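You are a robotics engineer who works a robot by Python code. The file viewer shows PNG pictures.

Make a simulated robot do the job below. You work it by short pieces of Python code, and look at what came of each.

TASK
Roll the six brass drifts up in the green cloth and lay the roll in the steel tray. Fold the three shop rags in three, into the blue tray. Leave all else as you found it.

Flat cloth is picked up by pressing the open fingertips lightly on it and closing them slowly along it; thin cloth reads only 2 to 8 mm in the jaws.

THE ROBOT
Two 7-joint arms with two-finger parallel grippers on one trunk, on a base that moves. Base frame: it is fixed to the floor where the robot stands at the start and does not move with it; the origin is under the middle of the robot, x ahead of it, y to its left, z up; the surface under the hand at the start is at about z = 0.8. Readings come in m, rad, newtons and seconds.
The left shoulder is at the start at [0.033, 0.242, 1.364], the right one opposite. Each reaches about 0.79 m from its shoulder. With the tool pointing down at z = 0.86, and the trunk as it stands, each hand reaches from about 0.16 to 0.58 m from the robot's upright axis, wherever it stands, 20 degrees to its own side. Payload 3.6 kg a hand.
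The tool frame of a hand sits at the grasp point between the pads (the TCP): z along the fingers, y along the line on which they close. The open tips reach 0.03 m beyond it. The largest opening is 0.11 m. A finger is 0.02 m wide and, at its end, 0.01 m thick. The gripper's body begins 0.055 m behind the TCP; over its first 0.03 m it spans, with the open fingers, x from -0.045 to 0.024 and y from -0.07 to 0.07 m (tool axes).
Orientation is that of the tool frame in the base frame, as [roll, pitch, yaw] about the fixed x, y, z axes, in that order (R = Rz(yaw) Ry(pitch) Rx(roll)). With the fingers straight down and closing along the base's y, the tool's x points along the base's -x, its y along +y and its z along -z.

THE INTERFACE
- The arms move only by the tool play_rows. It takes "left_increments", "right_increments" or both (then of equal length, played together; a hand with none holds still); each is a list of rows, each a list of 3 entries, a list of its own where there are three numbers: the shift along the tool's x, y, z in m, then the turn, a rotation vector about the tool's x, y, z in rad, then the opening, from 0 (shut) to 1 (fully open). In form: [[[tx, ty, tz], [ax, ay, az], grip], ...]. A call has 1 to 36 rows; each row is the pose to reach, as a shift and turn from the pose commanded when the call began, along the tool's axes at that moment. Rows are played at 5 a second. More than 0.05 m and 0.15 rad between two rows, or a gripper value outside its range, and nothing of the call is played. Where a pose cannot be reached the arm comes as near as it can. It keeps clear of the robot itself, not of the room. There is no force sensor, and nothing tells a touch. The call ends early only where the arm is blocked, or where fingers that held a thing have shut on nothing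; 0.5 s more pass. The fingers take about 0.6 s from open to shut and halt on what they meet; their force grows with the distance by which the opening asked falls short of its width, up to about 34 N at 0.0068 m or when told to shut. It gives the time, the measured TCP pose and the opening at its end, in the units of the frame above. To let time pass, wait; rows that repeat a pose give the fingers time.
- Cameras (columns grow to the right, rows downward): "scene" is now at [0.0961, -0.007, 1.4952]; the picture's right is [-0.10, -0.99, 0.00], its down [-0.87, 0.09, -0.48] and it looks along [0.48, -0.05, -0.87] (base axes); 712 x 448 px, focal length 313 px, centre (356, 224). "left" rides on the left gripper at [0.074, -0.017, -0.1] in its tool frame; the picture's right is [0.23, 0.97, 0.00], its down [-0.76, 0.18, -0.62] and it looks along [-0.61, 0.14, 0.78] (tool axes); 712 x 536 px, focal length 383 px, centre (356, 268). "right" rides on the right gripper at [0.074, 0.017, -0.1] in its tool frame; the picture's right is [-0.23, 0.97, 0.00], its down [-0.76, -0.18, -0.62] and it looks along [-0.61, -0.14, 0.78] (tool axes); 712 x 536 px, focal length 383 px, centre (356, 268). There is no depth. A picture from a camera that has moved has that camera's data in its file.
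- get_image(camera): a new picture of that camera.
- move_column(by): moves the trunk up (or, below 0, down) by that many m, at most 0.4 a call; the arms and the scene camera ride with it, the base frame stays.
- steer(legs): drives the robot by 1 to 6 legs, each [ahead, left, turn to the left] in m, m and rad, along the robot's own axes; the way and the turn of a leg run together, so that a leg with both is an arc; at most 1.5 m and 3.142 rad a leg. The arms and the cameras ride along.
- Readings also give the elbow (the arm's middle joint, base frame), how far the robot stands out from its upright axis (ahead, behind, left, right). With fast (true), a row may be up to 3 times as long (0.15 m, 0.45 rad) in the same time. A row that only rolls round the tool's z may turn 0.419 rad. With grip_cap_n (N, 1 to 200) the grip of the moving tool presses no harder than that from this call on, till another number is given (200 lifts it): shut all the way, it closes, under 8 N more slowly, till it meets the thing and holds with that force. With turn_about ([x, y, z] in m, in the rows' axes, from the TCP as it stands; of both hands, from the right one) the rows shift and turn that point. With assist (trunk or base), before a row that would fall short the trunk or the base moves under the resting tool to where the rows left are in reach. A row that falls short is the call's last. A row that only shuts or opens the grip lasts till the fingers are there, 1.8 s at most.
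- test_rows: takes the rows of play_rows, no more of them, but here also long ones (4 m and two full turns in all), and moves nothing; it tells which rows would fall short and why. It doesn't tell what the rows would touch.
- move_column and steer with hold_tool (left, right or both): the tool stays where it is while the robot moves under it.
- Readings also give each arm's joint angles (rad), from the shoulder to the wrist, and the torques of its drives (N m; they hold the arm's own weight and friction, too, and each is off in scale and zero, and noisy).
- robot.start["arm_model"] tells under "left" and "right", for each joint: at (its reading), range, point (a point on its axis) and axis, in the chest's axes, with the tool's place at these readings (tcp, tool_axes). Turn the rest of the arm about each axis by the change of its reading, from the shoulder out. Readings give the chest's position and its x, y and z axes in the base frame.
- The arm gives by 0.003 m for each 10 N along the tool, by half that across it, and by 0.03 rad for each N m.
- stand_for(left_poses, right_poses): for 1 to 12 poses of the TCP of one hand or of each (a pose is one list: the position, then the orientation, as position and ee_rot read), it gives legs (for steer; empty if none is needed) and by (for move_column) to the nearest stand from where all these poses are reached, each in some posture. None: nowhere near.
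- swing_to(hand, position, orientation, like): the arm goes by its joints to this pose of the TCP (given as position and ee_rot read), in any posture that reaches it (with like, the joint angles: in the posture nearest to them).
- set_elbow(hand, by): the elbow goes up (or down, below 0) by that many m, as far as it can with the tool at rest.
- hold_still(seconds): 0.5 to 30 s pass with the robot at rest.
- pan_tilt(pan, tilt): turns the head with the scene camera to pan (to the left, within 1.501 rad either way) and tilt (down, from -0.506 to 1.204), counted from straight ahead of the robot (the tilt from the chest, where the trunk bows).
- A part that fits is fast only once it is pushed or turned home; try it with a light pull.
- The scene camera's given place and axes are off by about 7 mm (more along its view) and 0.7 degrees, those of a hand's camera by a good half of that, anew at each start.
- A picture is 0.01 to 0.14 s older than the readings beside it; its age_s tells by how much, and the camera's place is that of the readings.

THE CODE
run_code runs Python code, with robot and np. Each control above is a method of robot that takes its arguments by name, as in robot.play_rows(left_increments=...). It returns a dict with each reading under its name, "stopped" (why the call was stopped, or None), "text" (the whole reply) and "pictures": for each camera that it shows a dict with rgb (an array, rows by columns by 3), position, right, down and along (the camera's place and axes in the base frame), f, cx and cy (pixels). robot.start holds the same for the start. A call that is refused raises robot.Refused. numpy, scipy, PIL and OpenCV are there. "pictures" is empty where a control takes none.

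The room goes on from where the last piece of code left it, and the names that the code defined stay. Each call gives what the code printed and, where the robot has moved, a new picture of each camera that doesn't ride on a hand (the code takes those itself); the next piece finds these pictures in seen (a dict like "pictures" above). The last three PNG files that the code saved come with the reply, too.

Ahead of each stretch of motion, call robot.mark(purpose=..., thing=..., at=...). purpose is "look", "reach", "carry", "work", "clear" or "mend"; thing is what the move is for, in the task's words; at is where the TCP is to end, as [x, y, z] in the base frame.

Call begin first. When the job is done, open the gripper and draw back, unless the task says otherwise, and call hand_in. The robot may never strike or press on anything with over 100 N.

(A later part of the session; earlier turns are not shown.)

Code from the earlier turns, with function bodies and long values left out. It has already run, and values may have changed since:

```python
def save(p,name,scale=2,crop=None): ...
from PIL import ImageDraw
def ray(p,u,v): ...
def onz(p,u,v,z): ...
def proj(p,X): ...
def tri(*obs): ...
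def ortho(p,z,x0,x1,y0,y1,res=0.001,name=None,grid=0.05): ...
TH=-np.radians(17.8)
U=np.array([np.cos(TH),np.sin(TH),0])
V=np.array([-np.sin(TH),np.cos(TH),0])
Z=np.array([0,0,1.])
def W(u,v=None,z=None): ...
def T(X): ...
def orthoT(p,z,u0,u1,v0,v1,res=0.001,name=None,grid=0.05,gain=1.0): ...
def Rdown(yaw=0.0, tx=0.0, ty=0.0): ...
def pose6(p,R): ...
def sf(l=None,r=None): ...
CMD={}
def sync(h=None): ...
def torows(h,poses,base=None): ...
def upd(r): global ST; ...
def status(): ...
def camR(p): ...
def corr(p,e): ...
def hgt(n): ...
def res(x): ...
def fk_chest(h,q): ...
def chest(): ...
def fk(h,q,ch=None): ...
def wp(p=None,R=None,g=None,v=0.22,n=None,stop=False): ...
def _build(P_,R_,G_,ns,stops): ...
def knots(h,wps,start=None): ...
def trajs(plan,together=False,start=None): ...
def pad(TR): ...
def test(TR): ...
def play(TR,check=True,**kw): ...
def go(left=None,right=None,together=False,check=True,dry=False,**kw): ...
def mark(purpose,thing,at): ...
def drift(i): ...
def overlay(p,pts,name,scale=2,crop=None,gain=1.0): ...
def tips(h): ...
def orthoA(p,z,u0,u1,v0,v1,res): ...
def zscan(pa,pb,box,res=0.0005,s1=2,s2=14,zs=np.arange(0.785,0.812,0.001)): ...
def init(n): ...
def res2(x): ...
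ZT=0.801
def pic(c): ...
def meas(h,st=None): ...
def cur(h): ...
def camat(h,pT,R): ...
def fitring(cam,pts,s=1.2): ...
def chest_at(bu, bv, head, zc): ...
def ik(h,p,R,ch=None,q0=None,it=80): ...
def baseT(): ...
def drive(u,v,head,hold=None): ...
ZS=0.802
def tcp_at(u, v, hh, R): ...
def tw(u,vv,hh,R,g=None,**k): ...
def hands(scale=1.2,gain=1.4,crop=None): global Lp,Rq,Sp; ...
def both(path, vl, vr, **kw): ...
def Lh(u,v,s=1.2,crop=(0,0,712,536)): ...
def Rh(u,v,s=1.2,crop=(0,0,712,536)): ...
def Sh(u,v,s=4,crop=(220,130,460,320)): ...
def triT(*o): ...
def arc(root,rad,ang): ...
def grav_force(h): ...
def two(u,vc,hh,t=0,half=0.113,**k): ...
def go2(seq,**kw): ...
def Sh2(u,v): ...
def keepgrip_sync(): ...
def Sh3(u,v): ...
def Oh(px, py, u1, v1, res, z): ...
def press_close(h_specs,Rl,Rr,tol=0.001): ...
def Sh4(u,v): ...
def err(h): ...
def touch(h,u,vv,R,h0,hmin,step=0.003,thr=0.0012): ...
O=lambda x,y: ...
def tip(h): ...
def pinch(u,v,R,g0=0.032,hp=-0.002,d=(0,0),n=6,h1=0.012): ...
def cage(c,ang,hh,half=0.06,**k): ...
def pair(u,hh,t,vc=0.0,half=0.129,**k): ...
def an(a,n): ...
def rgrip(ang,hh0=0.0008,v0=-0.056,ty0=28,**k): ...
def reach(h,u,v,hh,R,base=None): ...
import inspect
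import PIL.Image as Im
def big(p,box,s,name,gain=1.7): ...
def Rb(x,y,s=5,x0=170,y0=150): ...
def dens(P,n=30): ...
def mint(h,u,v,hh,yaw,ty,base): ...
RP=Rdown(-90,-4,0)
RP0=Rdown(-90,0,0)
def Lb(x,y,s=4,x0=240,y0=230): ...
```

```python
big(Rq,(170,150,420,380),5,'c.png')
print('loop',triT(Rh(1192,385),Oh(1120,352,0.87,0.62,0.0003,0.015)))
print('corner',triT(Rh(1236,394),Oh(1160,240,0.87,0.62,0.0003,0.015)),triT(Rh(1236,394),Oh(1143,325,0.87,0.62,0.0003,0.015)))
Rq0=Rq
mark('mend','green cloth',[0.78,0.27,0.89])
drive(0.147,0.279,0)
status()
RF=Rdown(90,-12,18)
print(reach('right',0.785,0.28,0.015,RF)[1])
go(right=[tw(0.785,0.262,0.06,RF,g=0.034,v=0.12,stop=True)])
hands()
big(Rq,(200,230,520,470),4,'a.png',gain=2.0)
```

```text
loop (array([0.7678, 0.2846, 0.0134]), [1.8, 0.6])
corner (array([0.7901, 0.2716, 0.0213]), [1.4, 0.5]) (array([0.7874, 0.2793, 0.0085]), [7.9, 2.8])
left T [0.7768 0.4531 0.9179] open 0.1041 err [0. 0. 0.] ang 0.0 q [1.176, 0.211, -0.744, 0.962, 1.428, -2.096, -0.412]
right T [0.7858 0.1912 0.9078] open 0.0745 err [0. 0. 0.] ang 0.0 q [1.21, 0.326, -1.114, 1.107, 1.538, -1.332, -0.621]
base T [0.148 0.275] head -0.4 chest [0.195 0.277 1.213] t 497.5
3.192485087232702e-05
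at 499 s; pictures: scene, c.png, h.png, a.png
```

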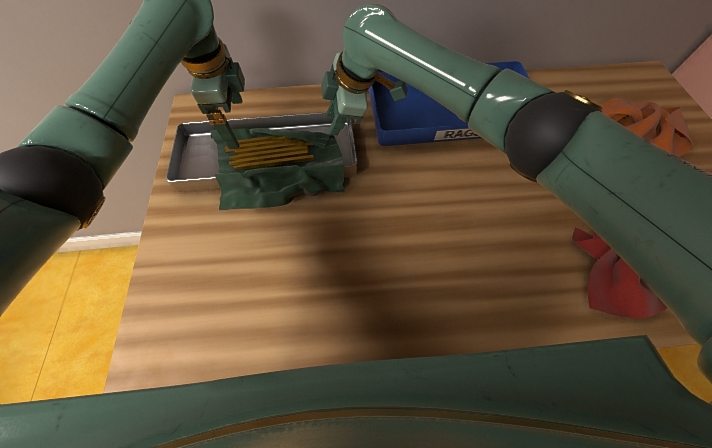

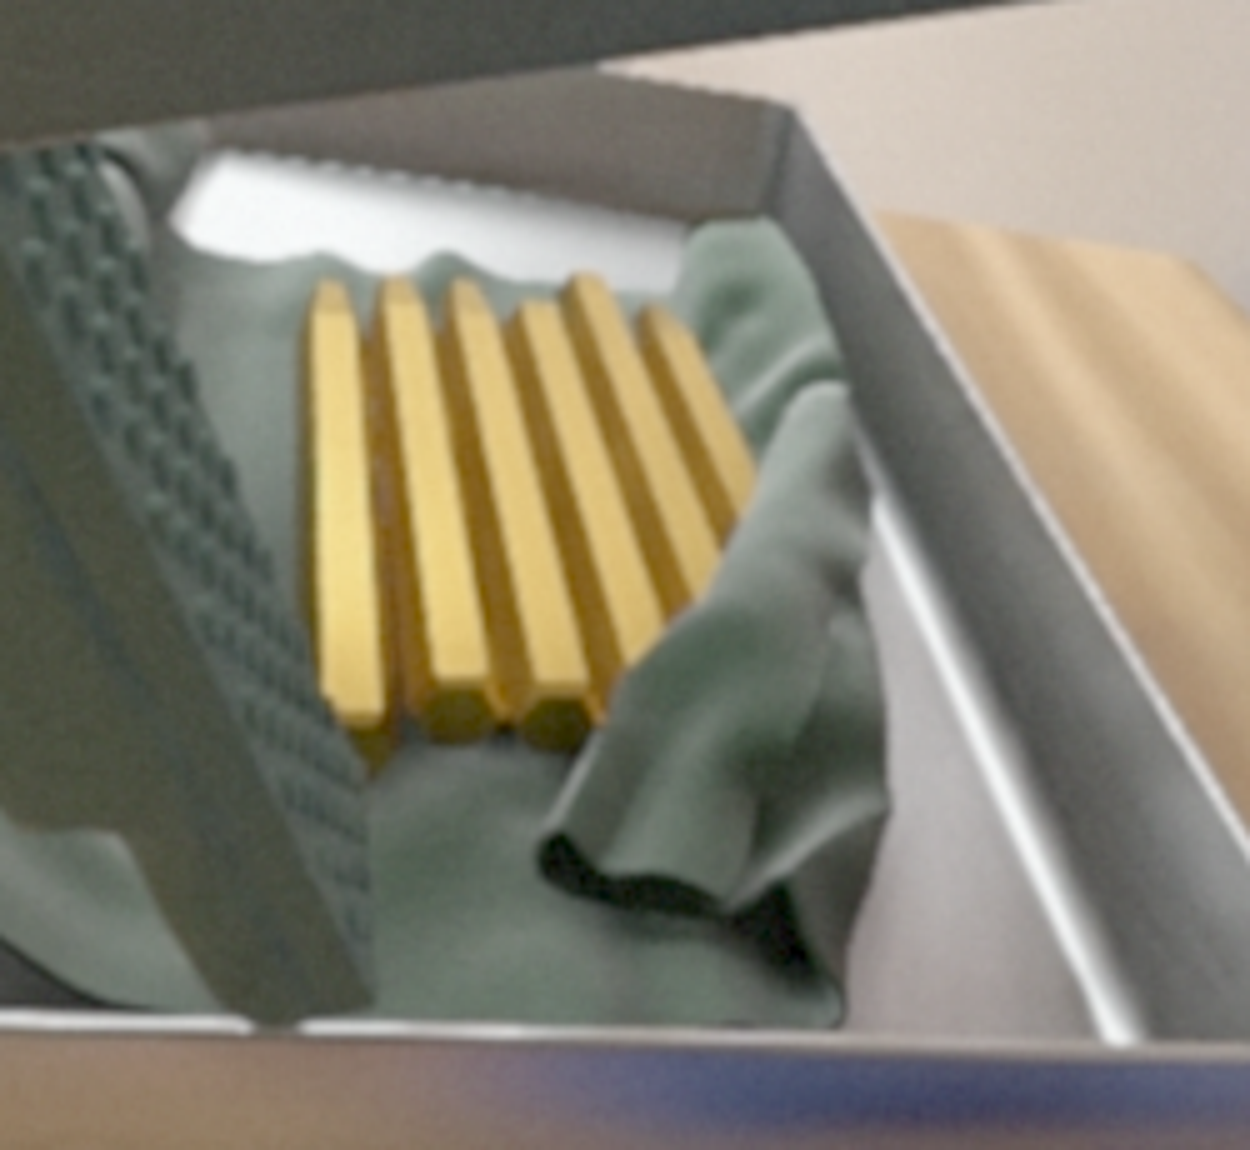

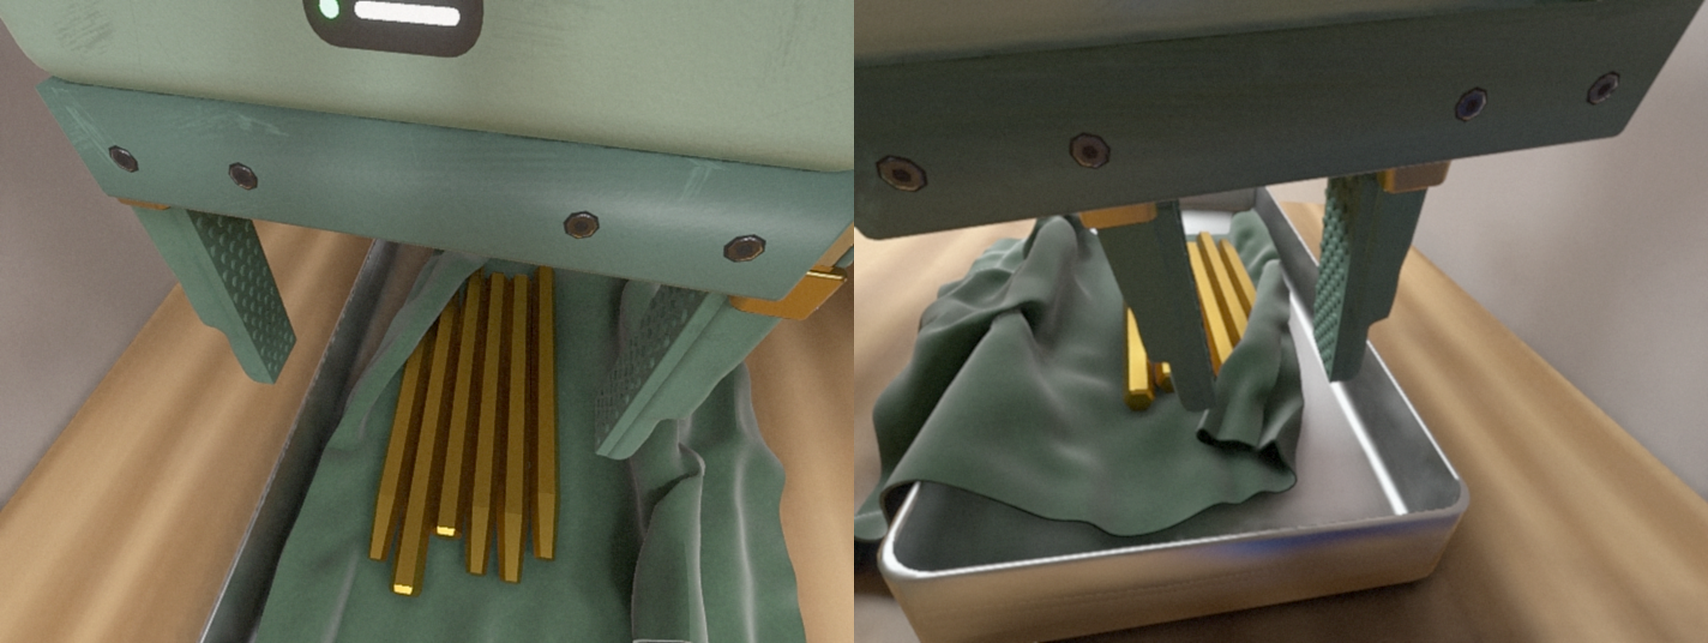

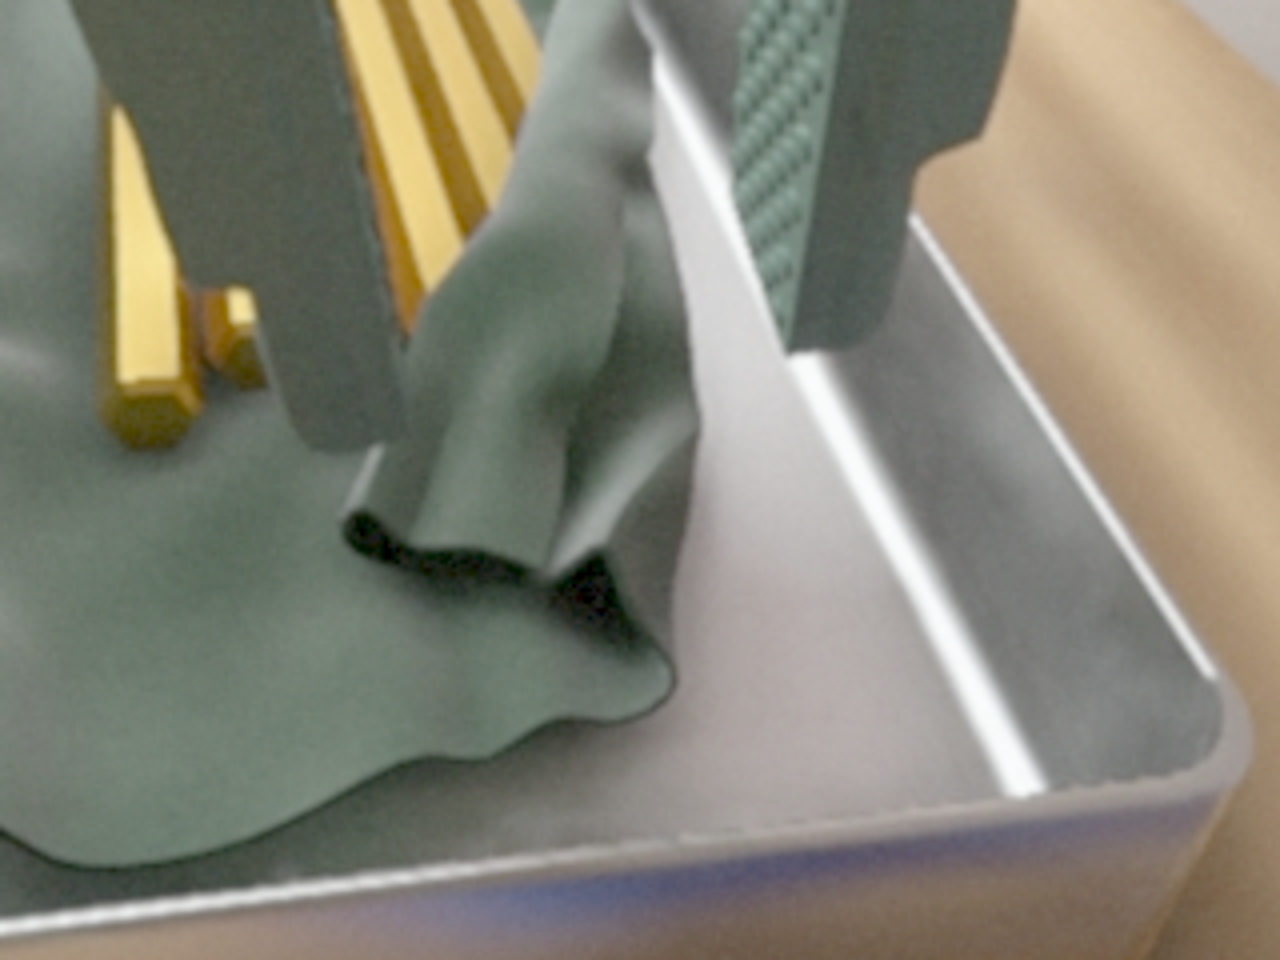

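```python
def Rb(x,y,s=4,x0=200,y0=230): return (Rq,712-(x0+x/s),536-(y0+y/s))
o=lambda x,y:(Rq0,712-(170+x/5),536-(150+y/5))
print('loop',triT(Rb(343,528),o(537,858)));print('hem corner',triT(Rb(545,572),o(735,908)));print('ridge',triT(Rb(602,548),o(785,878)));print('#1',triT(Rb(150,410),o(352,752)))
```

```text
loop (array([0.7666, 0.2873, 0.0121]), [0.1, 0.0])
hem corner (array([0.7899, 0.2759, 0.0145]), [0.7, 0.5])
ridge (array([0.7945, 0.2716, 0.0226]), [0.3, 0.2])
#1 (array([0.743 , 0.3143, 0.0086]), [0.5, 0.4])
at 499 s; pictures: none, as the robot has not moved
```

```python
mark('mend','green cloth',[0.785,0.29,0.845])
go(right=[tw(0.776,0.290,0.03,RF,g=0.031,v=0.1),tw(0.776,0.292,0.0108,RF,n=3,stop=True),tw(0.785,0.292,0.0085,RF,g=0.004,n=6),tw(0.785,0.292,0.0085,RF,g=0,n=2,stop=True),tw(0.795,0.286,0.04,Rdown(90,-15,18),v=0.07,stop=True)])
status()
hands()
```

```text
left T [0.7772 0.4534 0.9175] open 0.1041 err [ 0.4  0.2 -0.4] ang 0.0 q [1.176, 0.211, -0.744, 0.962, 1.428, -2.094, -0.412]
right T [0.788  0.277  0.8722] open 0.0027 err [ 0.4  0.3 -0.3] ang 0.007 q [1.248, 0.003, -1.161, 0.731, 1.45, -1.297, -0.628]
base T [0.148 0.275] head -0.4 chest [0.196 0.277 1.213] t 503.3
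at 503 s; pictures: scene, h.png
```

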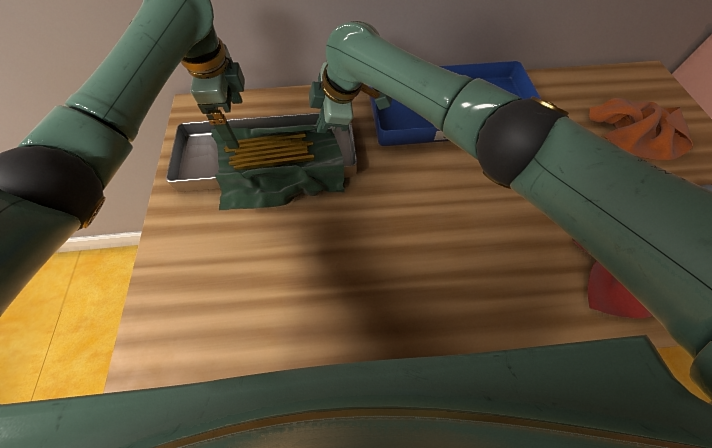

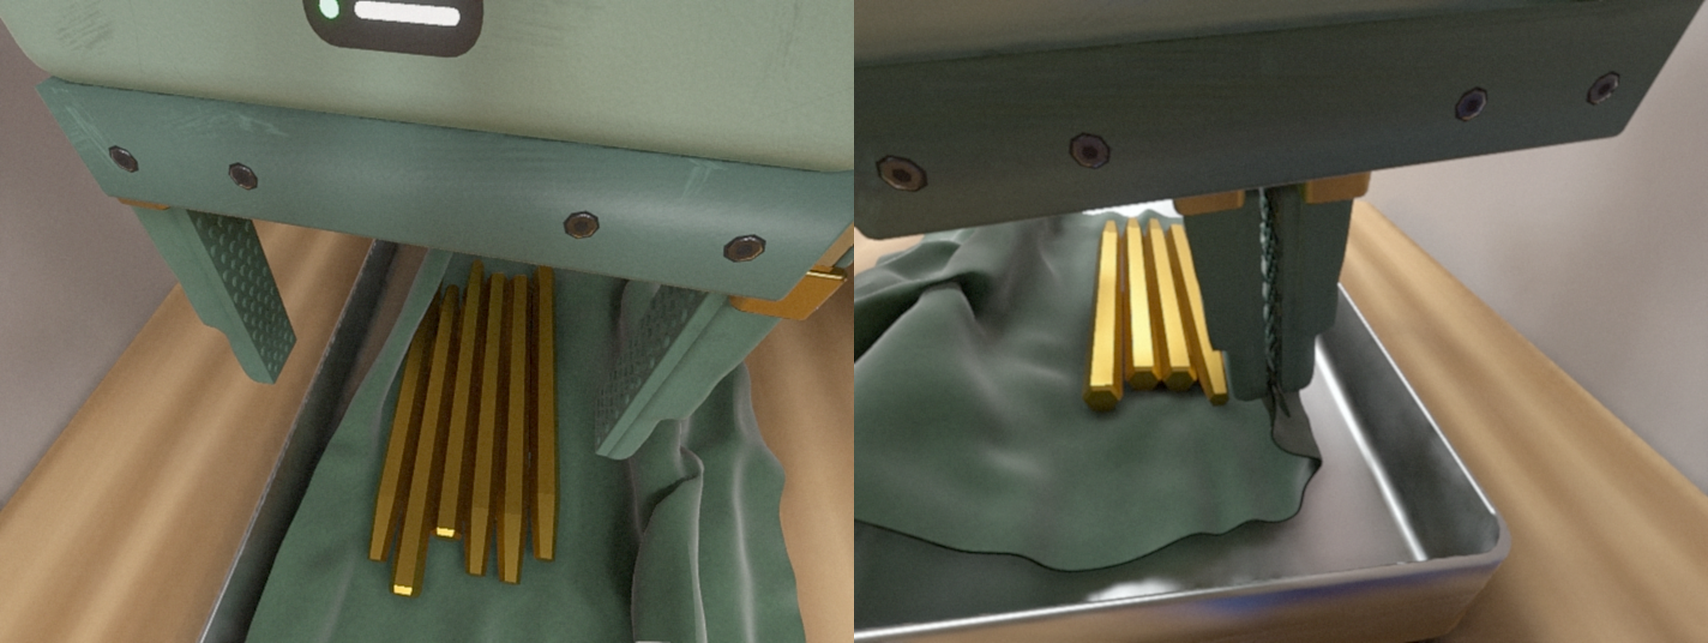

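```python
RC=Rdown(-86,0,-6); RF2=Rdown(90,-21,18)
print(reach('left',0.772,0.405,0.0075,RC)[1],reach('right',0.822,0.279,0.042,RF2)[1])
mark('mend','brass drifts',[0.772,0.405,0.84])
go(left=[tw(0.771,0.42,0.06,RC,g=0.096,v=0.1),tw(0.772,0.407,0.03,RC,g=0.096,v=0.08,stop=True)],right=[tw(0.822,0.279,0.042,RF2,v=0.06,stop=True)])
status()
hands()
```

```text
0.0002618408735325723 0.00012886870387806017
left T [0.7724 0.4095 0.8628] open 0.0963 err [ 0.4 -0.6 -0. ] ang 0.005 q [1.169, 0.084, -0.745, 0.705, 1.356, -1.878, -0.515]
right T [0.8122 0.2696 0.8732] open 0.0027 err [ 0.4 -0.1 -0.3] ang 0.005 q [1.253, -0.003, -1.159, 0.677, 1.374, -1.164, -0.724]
base T [0.148 0.275] head -0.4 chest [0.196 0.277 1.213] t 504.8
at 505 s; pictures: scene, h.png
```

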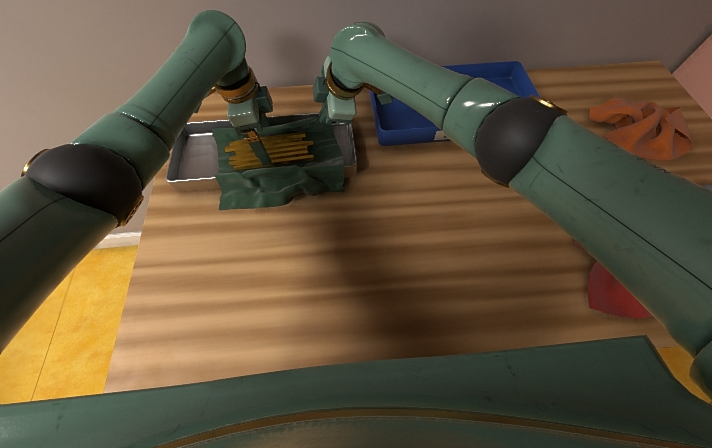

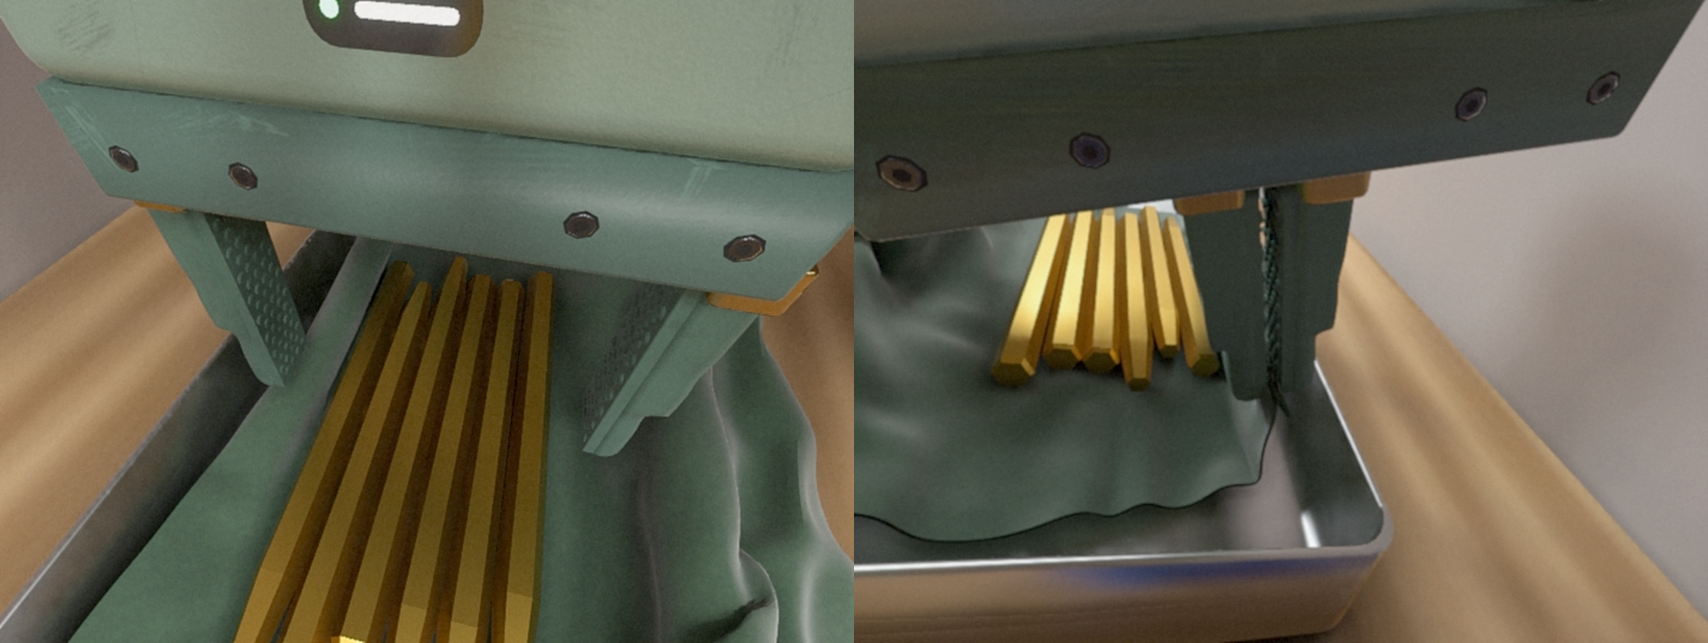

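```python
def foot(u,v,hh,R,g):
    c=W(tcp_at(u,v,hh,R)); out=[]
    for s in (1,-1):
        for x,y in ((-0.01,0),(0.01,0),(0.01,0.01),(-0.01,0.01)):
            out.append(c+R@[x,s*(g/2+y),0.03])
    return out
def drawfoot(p,pts_list,box,s,name,gain=2.0):
    a=p['rgb'][::-1,::-1].astype(float)/255
    im=Im.fromarray((np.clip(a,0,1)**(1/gain)*255).astype(np.uint8)).crop(box); im=im.resize((int(im.width*s),int(im.height*s)),Im.BICUBIC)
    d=ImageDraw.Draw(im); H,Wd=a.shape[:2]
    for pts,col in pts_list:
        uv=proj(p,np.array(pts)); xy=[((Wd-a_-box[0])*s,(H-b_-box[1])*s) for a_,b_ in uv]
        for k in range(0,len(xy),4): d.polygon(xy[k:k+4],outline=col)
    im.save(name)
drawfoot(Lp,[(foot(0.772,0.407,0.0075,RC,0.096),'red'),(foot(0.772,0.407,0.018,RC,0.096),'cyan')],(150,190,600,520),3,'a.png')
overlay(Sp,[],'b.png',6,crop=(160,70,390,230),gain=1.8)
```

```text
at 505 s; pictures: a.png, b.png
```

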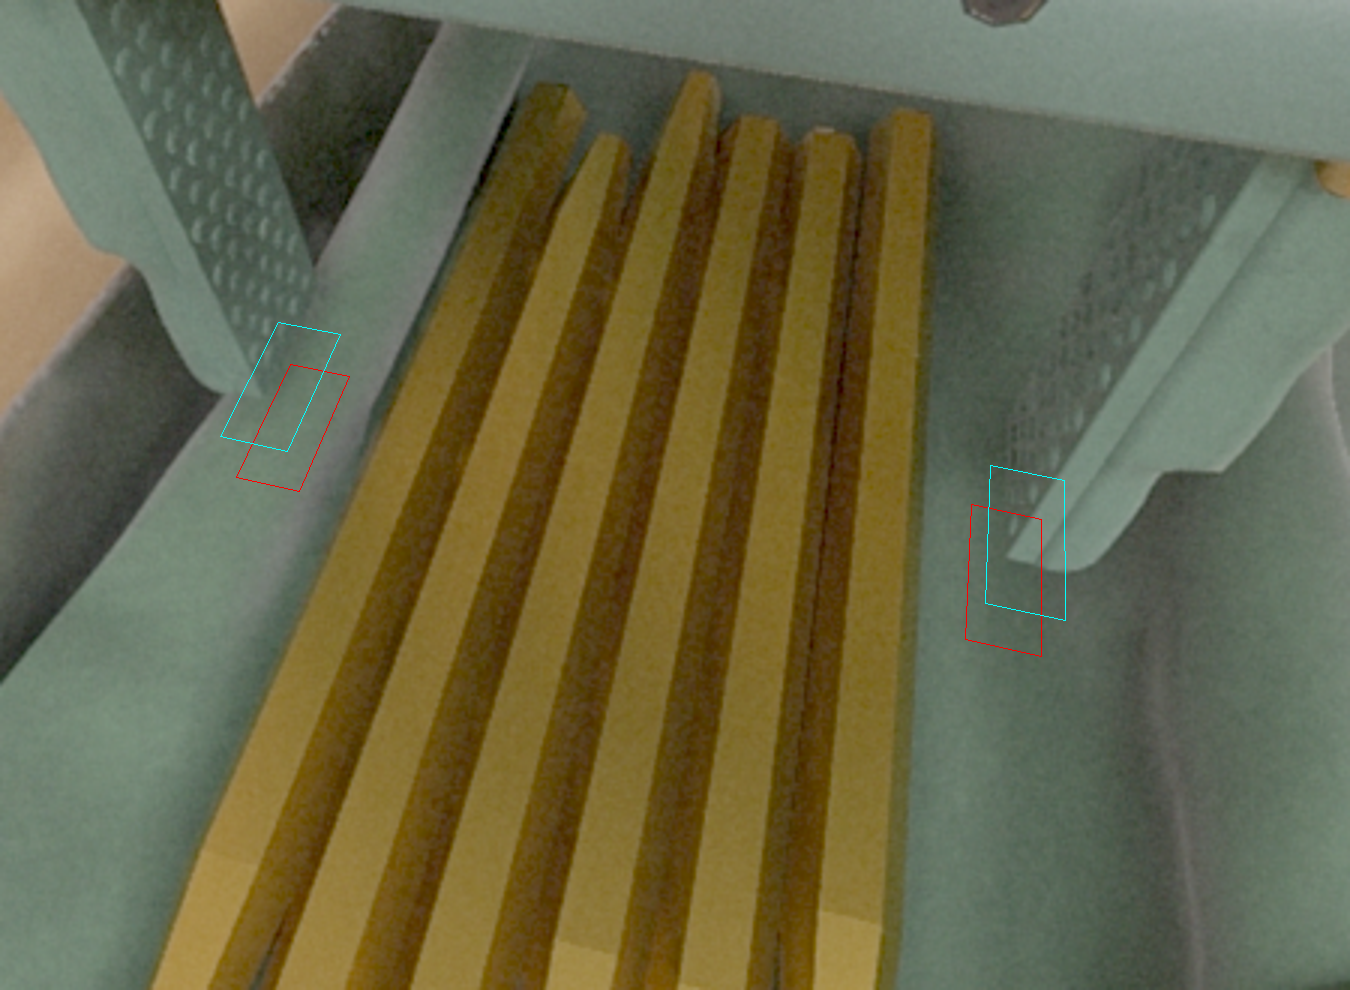

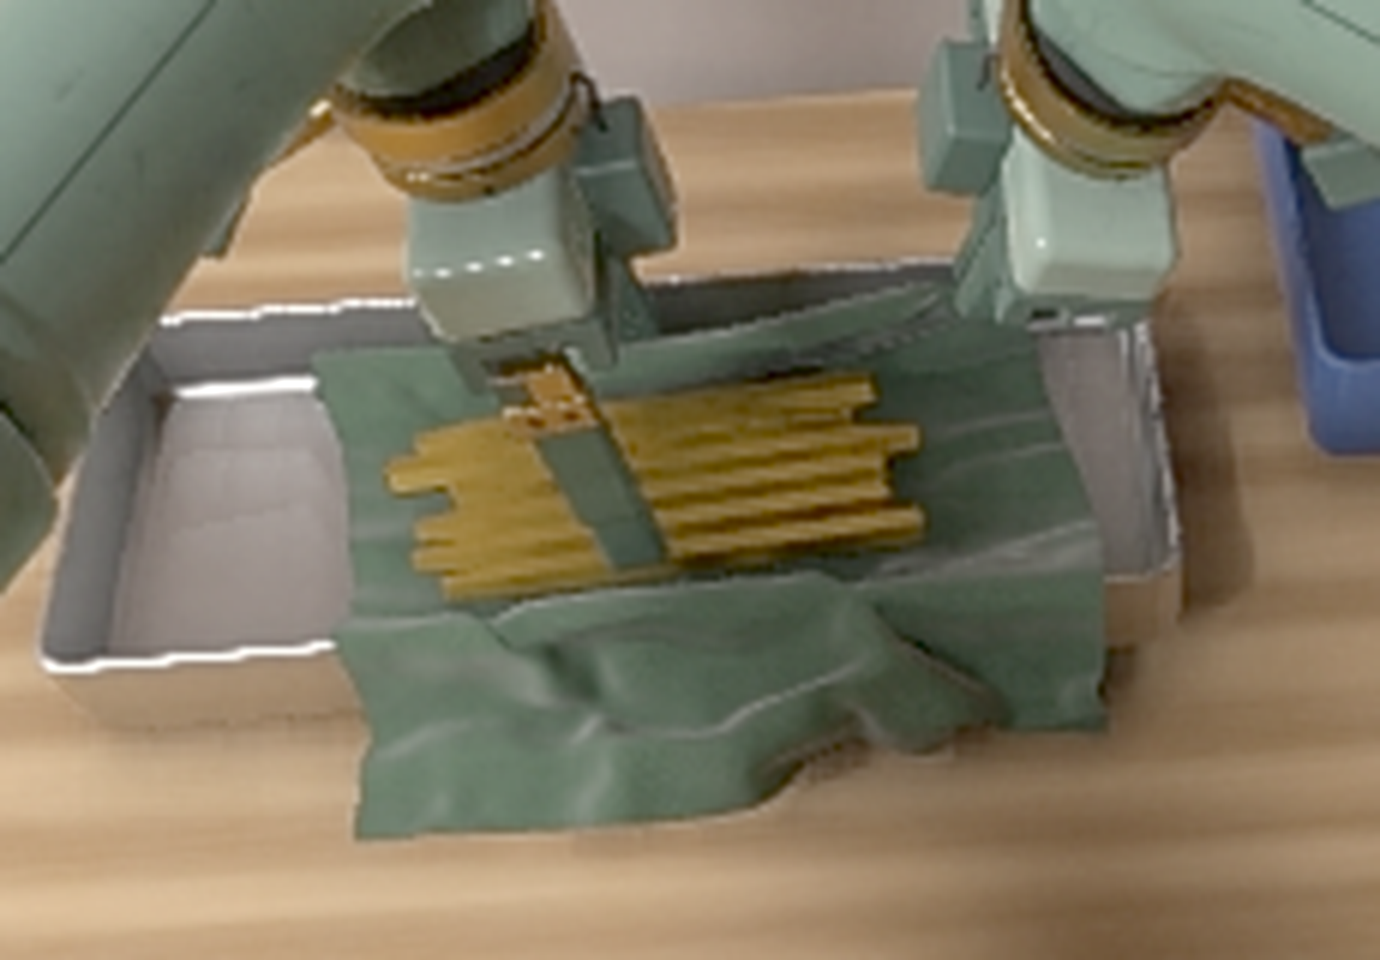

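```python
mark('mend','brass drifts',[0.754,0.406,0.84])
v0=0.406
go(left=[tw(0.767,v0,0.022,RC,g=0.088,n=3),tw(0.7705,v0,0.013,RC,g=0.095,n=2),tw(0.7735,v0,0.0082,RC,g=0.101,n=2,stop=True),tw(0.769,v0,0.008,RC,g=0.086,n=3),tw(0.7555,v0,0.0075,RC,g=0.059,n=10,stop=True)],grip_cap_n=14)
status()
hands()
overlay(Sp,[],'b.png',6,crop=(160,70,390,230),gain=1.8)
```

```text
left T [0.7567 0.409  0.8402] open 0.0745 err [ 1.2 -0.2 -0.1] ang 0.007 q [1.086, 0.12, -0.75, 0.819, 1.339, -1.866, -0.478]
right T [0.812  0.2699 0.8732] open 0.0027 err [ 0.2  0.2 -0.3] ang 0.005 q [1.253, -0.003, -1.159, 0.677, 1.374, -1.164, -0.724]
base T [0.148 0.275] head -0.4 chest [0.195 0.277 1.213] t 519.1
at 521 s; pictures: scene, h.png, b.png
```

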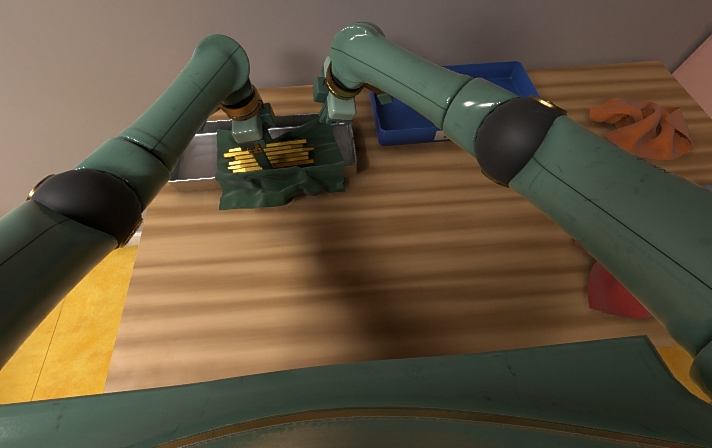

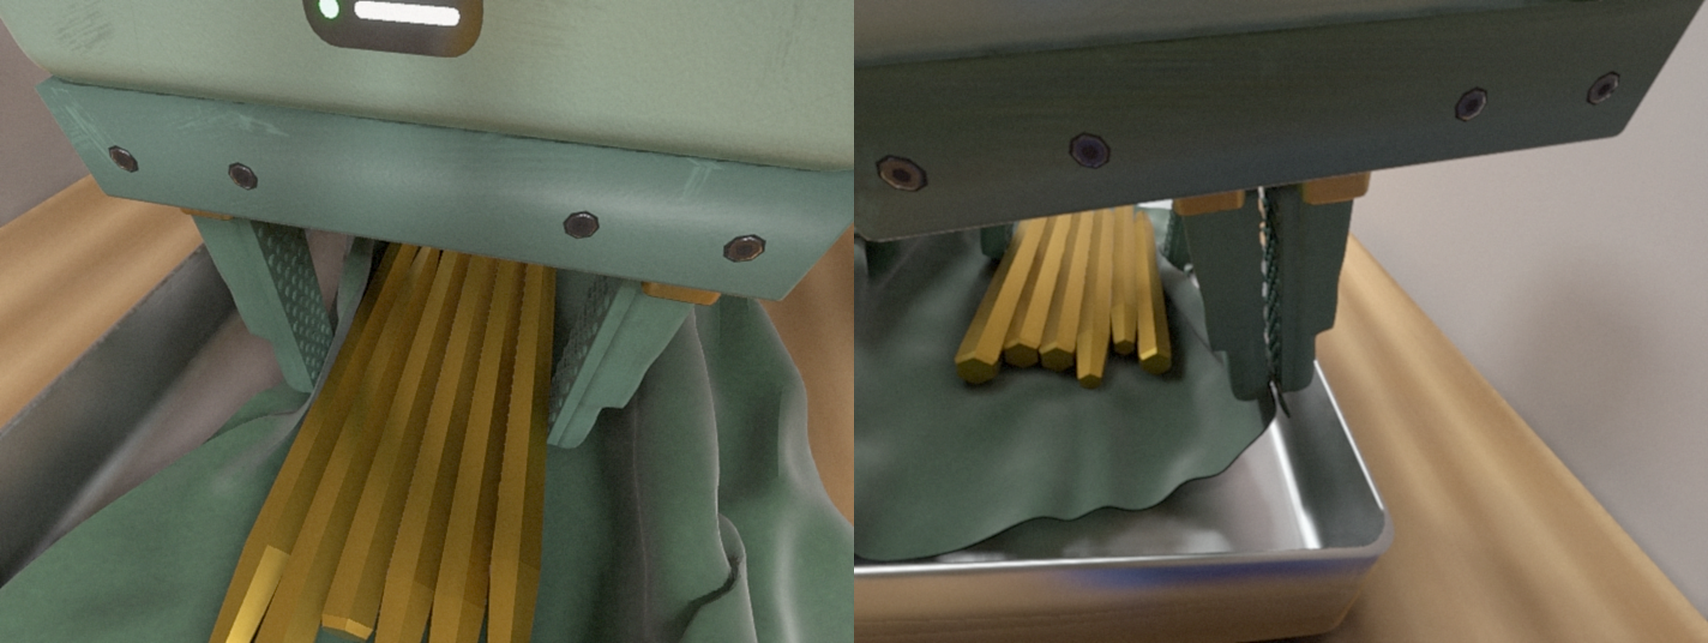

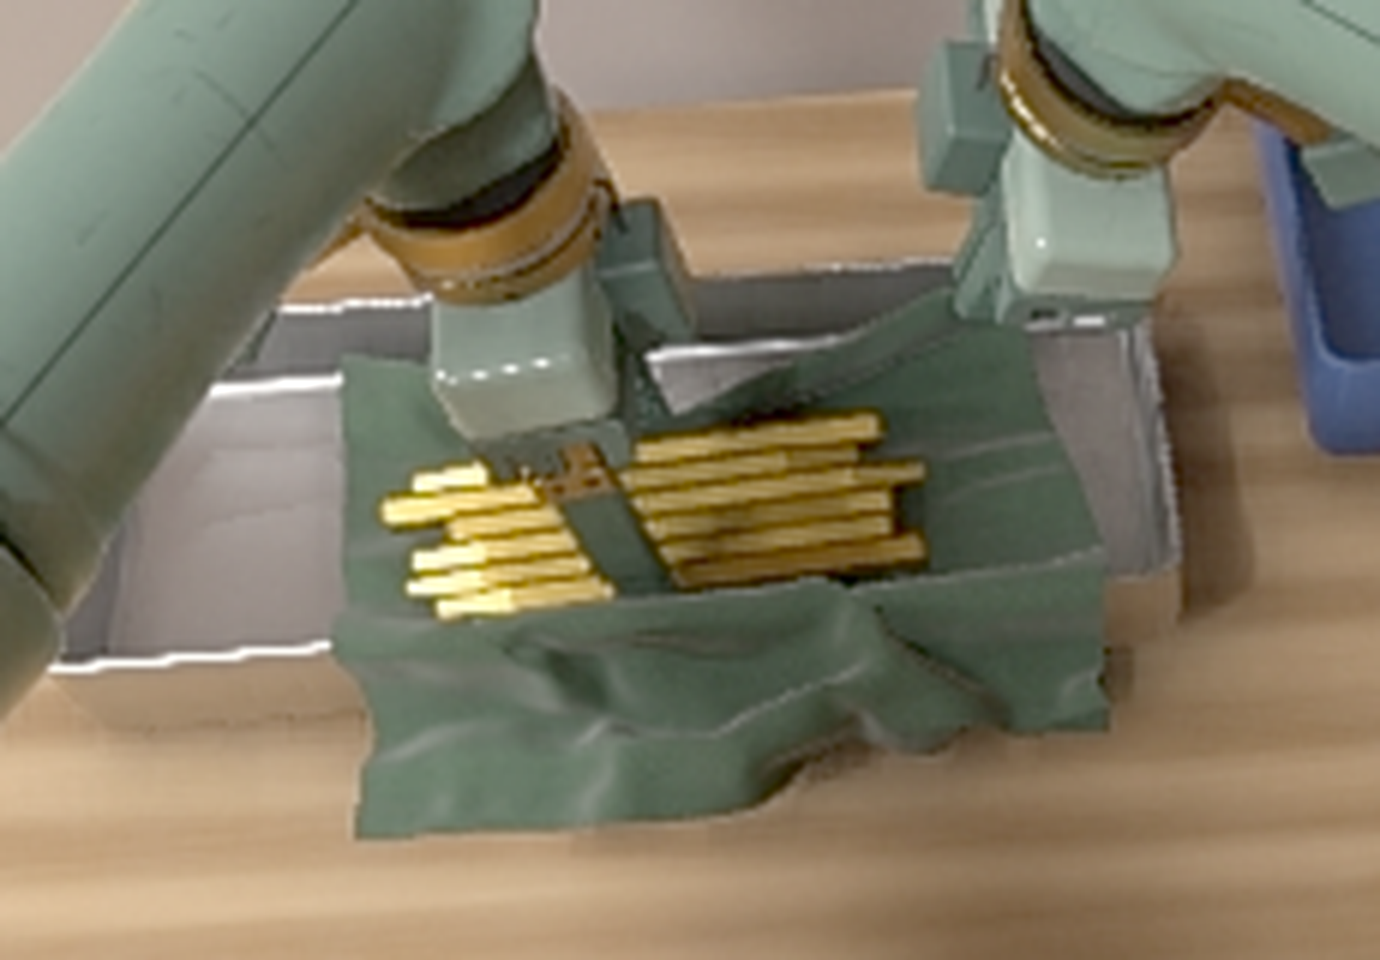

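```python
go(right=[tw(0.808,0.285,0.042,Rdown(90,-18,18),n=3,stop=True)])
CMD['left'][2]=0.042/0.11
go(left=[tw(0.756,v0,0.0135,RC,n=5,stop=True)],grip_cap_n=6)
status()
hands()
```

```text
left T [0.7566 0.4095 0.8449] open 0.0737 err [ 0.6  0.3 -1.4] ang 0.004 q [1.093, 0.12, -0.744, 0.82, 1.354, -1.89, -0.468]
right T [0.7994 0.2763 0.874 ] open 0.0027 err [ 0.2  0.5 -0.1] ang 0.002 q [1.248, 0.0, -1.157, 0.717, 1.4, -1.232, -0.663]
base T [0.148 0.275] head -0.4 chest [0.196 0.277 1.213] t 525.9
at 528 s; pictures: scene, h.png
```

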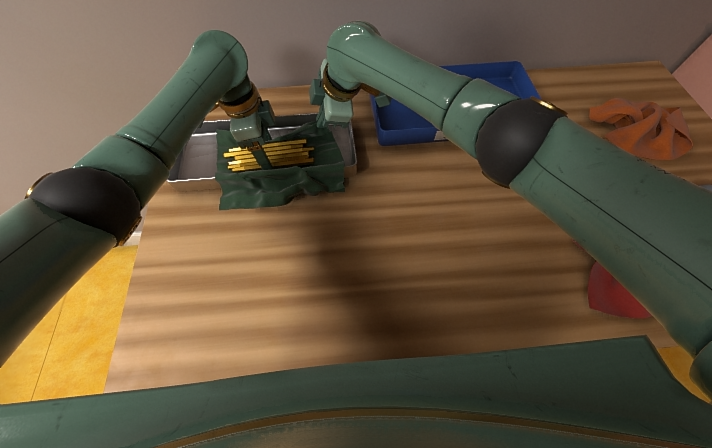

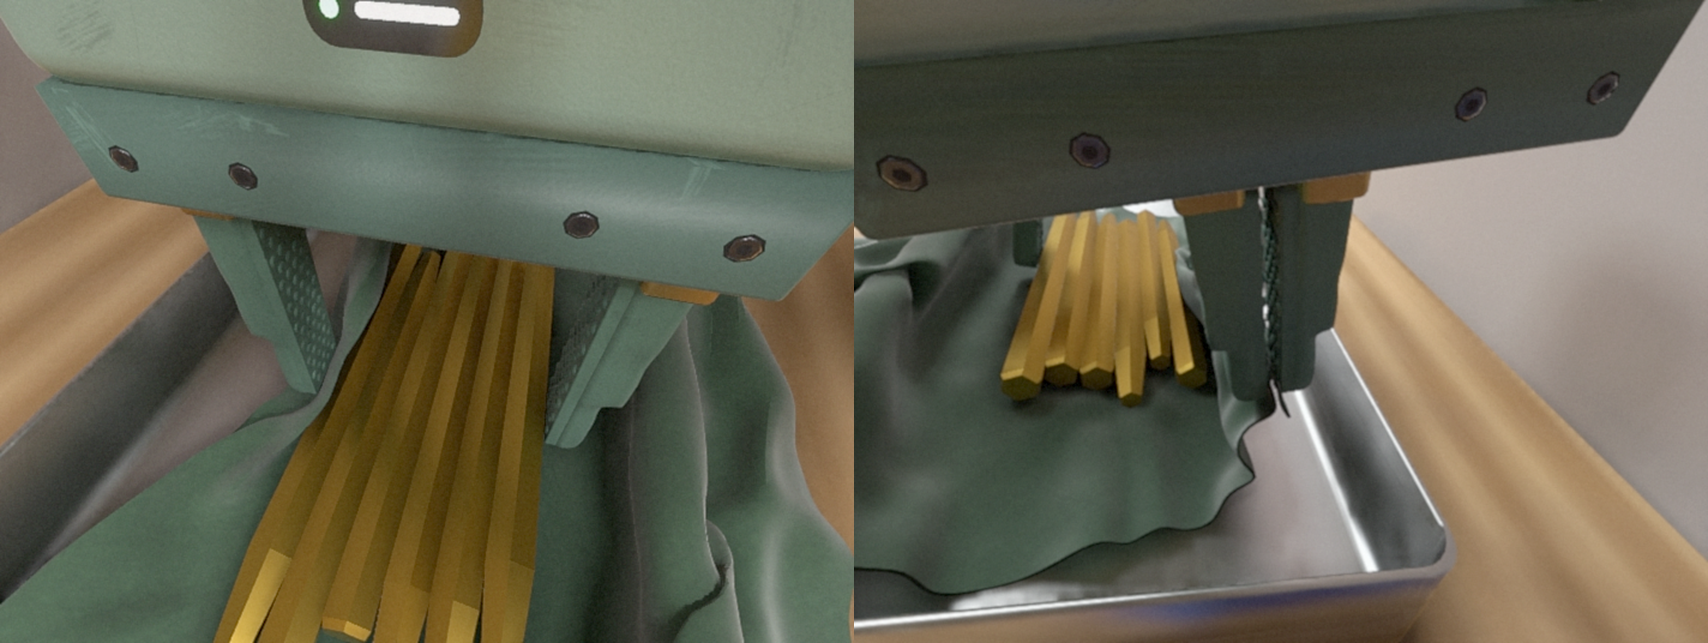

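```python
big(Rq,(100,160,330,360),6,'a.png',gain=1.6)
overlay(Sp,[],'b.png',6,crop=(160,70,390,230),gain=1.8)
```

```text
at 528 s; pictures: a.png, b.png
```

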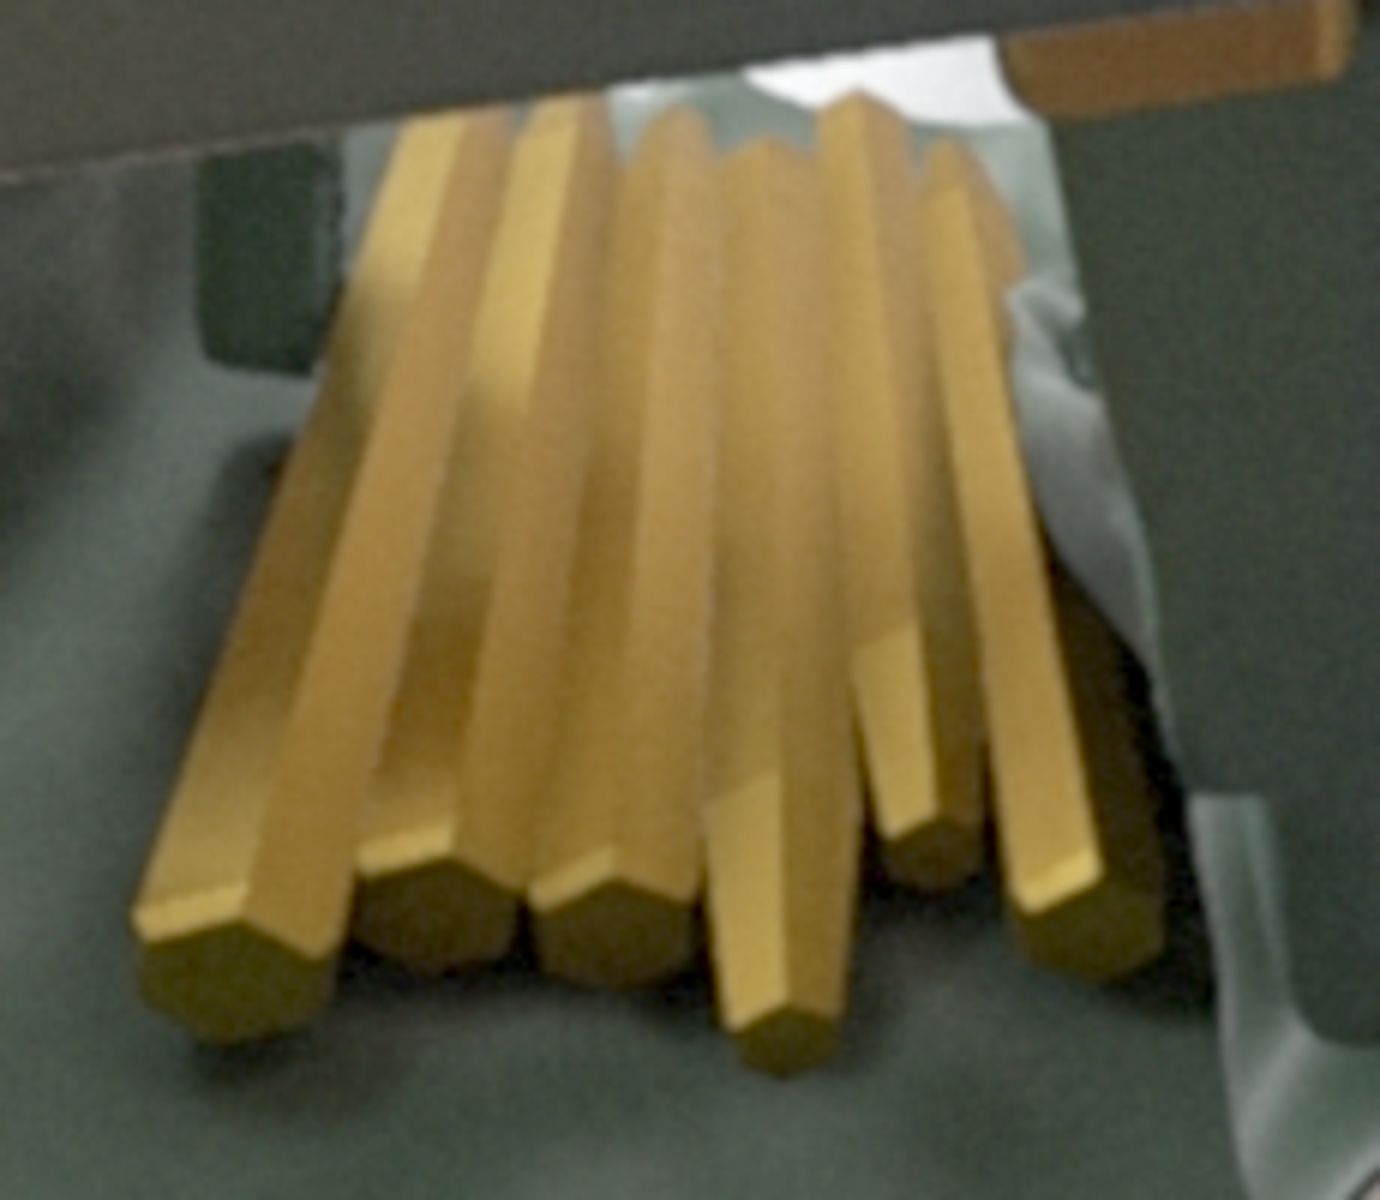

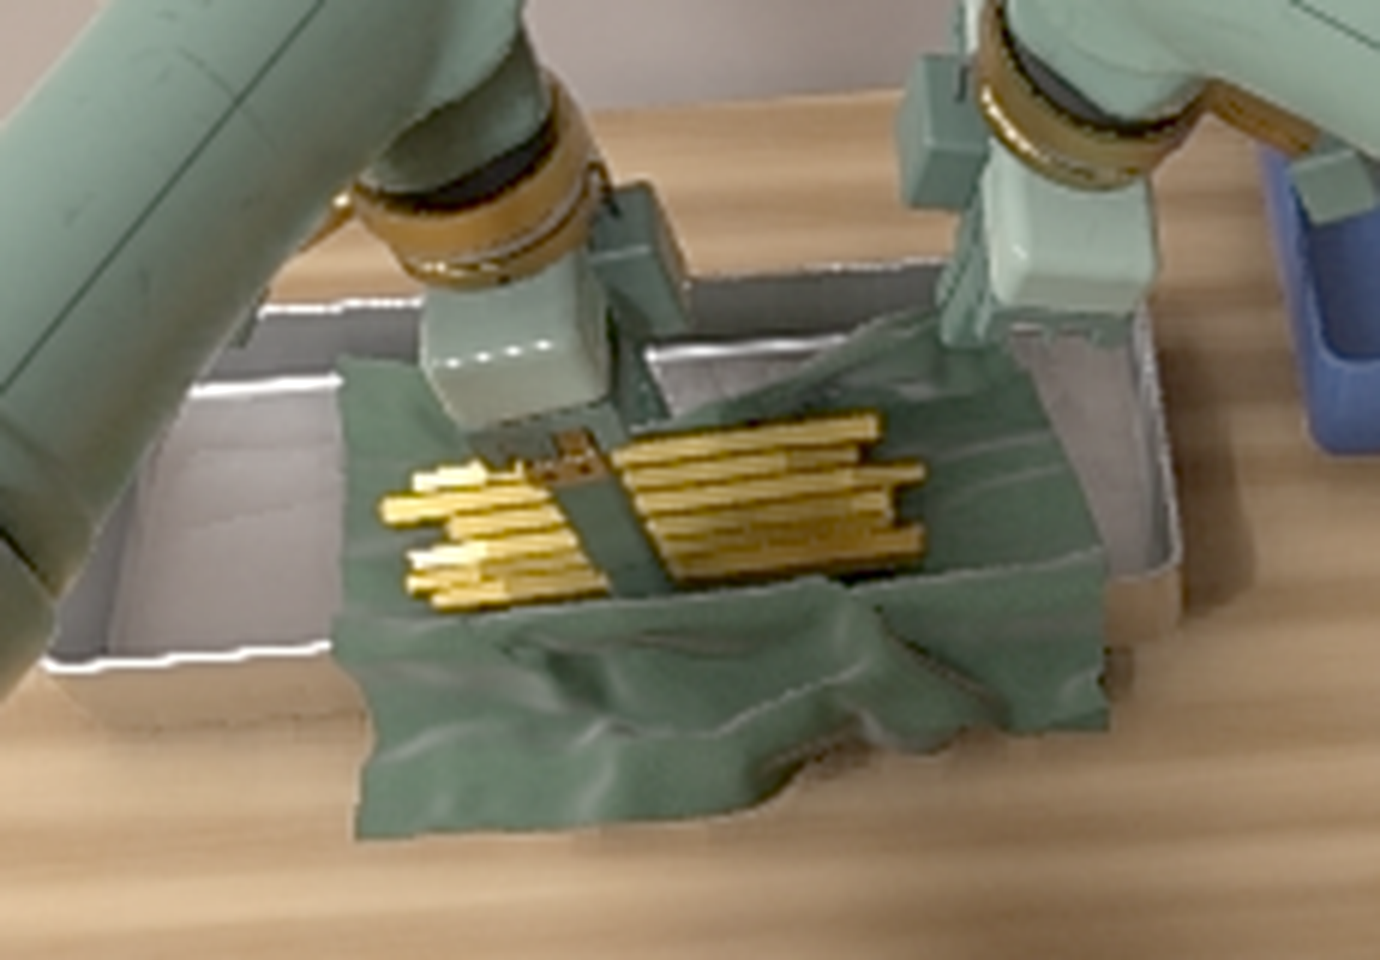

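```python
for tx in (3,5,7,9):
    for u in (0.756,0.762):
        r=reach('left',u,v0,0.014,Rdown(-86,tx,-6)); print(tx,u,round(r[1],4),np.round(r[0],2))
RT=Rdown(-86,5.5,-6)
go(left=[tw(0.7555,v0,0.0148,RT,n=5,stop=True)],dry=True);
```

```text
3 0.756 0.0001 [ 1.15  0.07 -0.74  0.68  1.37 -1.89 -0.52]
3 0.762 0.0001 [ 1.18  0.05 -0.74  0.59  1.35 -1.85 -0.57]
5 0.756 0.0001 [ 1.19  0.04 -0.74  0.56  1.37 -1.88 -0.57]
5 0.762 0.0001 [ 1.24 -0.   -0.74  0.43  1.35 -1.82 -0.64]
7 0.756 0.0002 [ 1.26 -0.02 -0.74  0.38  1.37 -1.84 -0.65]
7 0.762 0.0027 [ 1.33 -0.08 -0.75  0.19  1.34 -1.74 -0.76]
9 0.756 0.0042 [ 1.33 -0.08 -0.74  0.19  1.37 -1.78 -0.74]
9 0.762 0.0112 [ 1.27 -0.06 -0.53  0.32  1.17 -1.87 -0.68]
Traceback (most recent call last):
  File "code174", line 5, in <module>
    go(left=[tw(0.7555,v0,0.0148,RT,n=5,stop=True)],dry=True);
    ~~^^^^^^^^^^^^^^^^^^^^^^^^^^^^^^^^^^^^^^^^^^^^^^^^^^^^^^^
  File "code10", line 68, in go
    if dry: print(test(TR)); return TR
                  ~~~~^^^^
  File "code10", line 48, in test
    r=robot.test_rows(**{h+'_increments':torows(h,[t[i] for i in idx]) for h,t in TR.items()})
Refused: 1.5108105013883 is not a number from -1.5 to 1.5
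at 528 s; pictures: none, as the robot has not moved
```

```python
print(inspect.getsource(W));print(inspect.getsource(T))
import types,dis
used=set()
for k,f in list(globals().items()):
    if isinstance(f,types.FunctionType) and f.__globals__ is globals():
        def walk(c):
            for i in dis.get_instructions(c):
                if i.opname=='LOAD_GLOBAL': used.add(i.argval)
            for cc in c.co_consts:
                if isinstance(cc,types.CodeType): walk(cc)
        walk(f.__code__)
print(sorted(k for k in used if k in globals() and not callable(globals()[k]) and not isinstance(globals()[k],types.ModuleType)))
print(U,V,Z,TH)
```

```text
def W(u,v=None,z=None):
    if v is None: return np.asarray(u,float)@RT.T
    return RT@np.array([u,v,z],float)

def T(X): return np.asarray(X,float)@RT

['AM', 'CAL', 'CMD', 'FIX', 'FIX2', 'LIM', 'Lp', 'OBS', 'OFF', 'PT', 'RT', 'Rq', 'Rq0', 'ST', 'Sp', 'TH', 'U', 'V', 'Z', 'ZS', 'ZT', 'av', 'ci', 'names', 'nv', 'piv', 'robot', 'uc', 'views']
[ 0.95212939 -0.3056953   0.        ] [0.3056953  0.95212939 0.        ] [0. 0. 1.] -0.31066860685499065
at 528 s; pictures: none, as the robot has not moved
```

```python
RT=np.stack([U,V,Z],1)
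status()
assert np.allclose(tip('left'),[0.756,0.406,0.0135],atol=0.001), tip('left')
RCt=Rdown(-86,5.5,-6)
go(left=[tw(0.7555,v0,0.0152,RCt,n=5,stop=True)],grip_cap_n=6)
status()
hands()
big(Rq,(100,160,330,360),6,'a.png',gain=1.6)
overlay(Sp,[],'b.png',6,crop=(160,70,390,230),gain=1.8)
```

```text
left T [0.7566 0.4095 0.8449] open 0.0737 err [ 0.6  0.3 -1.4] ang 0.004 q [1.093, 0.12, -0.744, 0.82, 1.354, -1.89, -0.468]
right T [0.7994 0.2763 0.874 ] open 0.0027 err [ 0.2  0.5 -0.1] ang 0.002 q [1.248, 0.0, -1.157, 0.717, 1.4, -1.232, -0.663]
base T [0.148 0.275] head -0.4 chest [0.196 0.277 1.213] t 525.9
left T [0.7587 0.4095 0.8484] open 0.0566 err [0.3 0.4 0.6] ang 0.002 q [1.183, 0.047, -0.728, 0.593, 1.388, -1.913, -0.539]
right T [0.7993 0.2765 0.8739] open 0.0027 err [ 0.1  0.7 -0.2] ang 0.003 q [1.248, 0.0, -1.157, 0.717, 1.4, -1.232, -0.663]
base T [0.148 0.275] head -0.4 chest [0.196 0.278 1.213] t 532.2
at 533 s; pictures: scene, h.png, a.png, b.png
```

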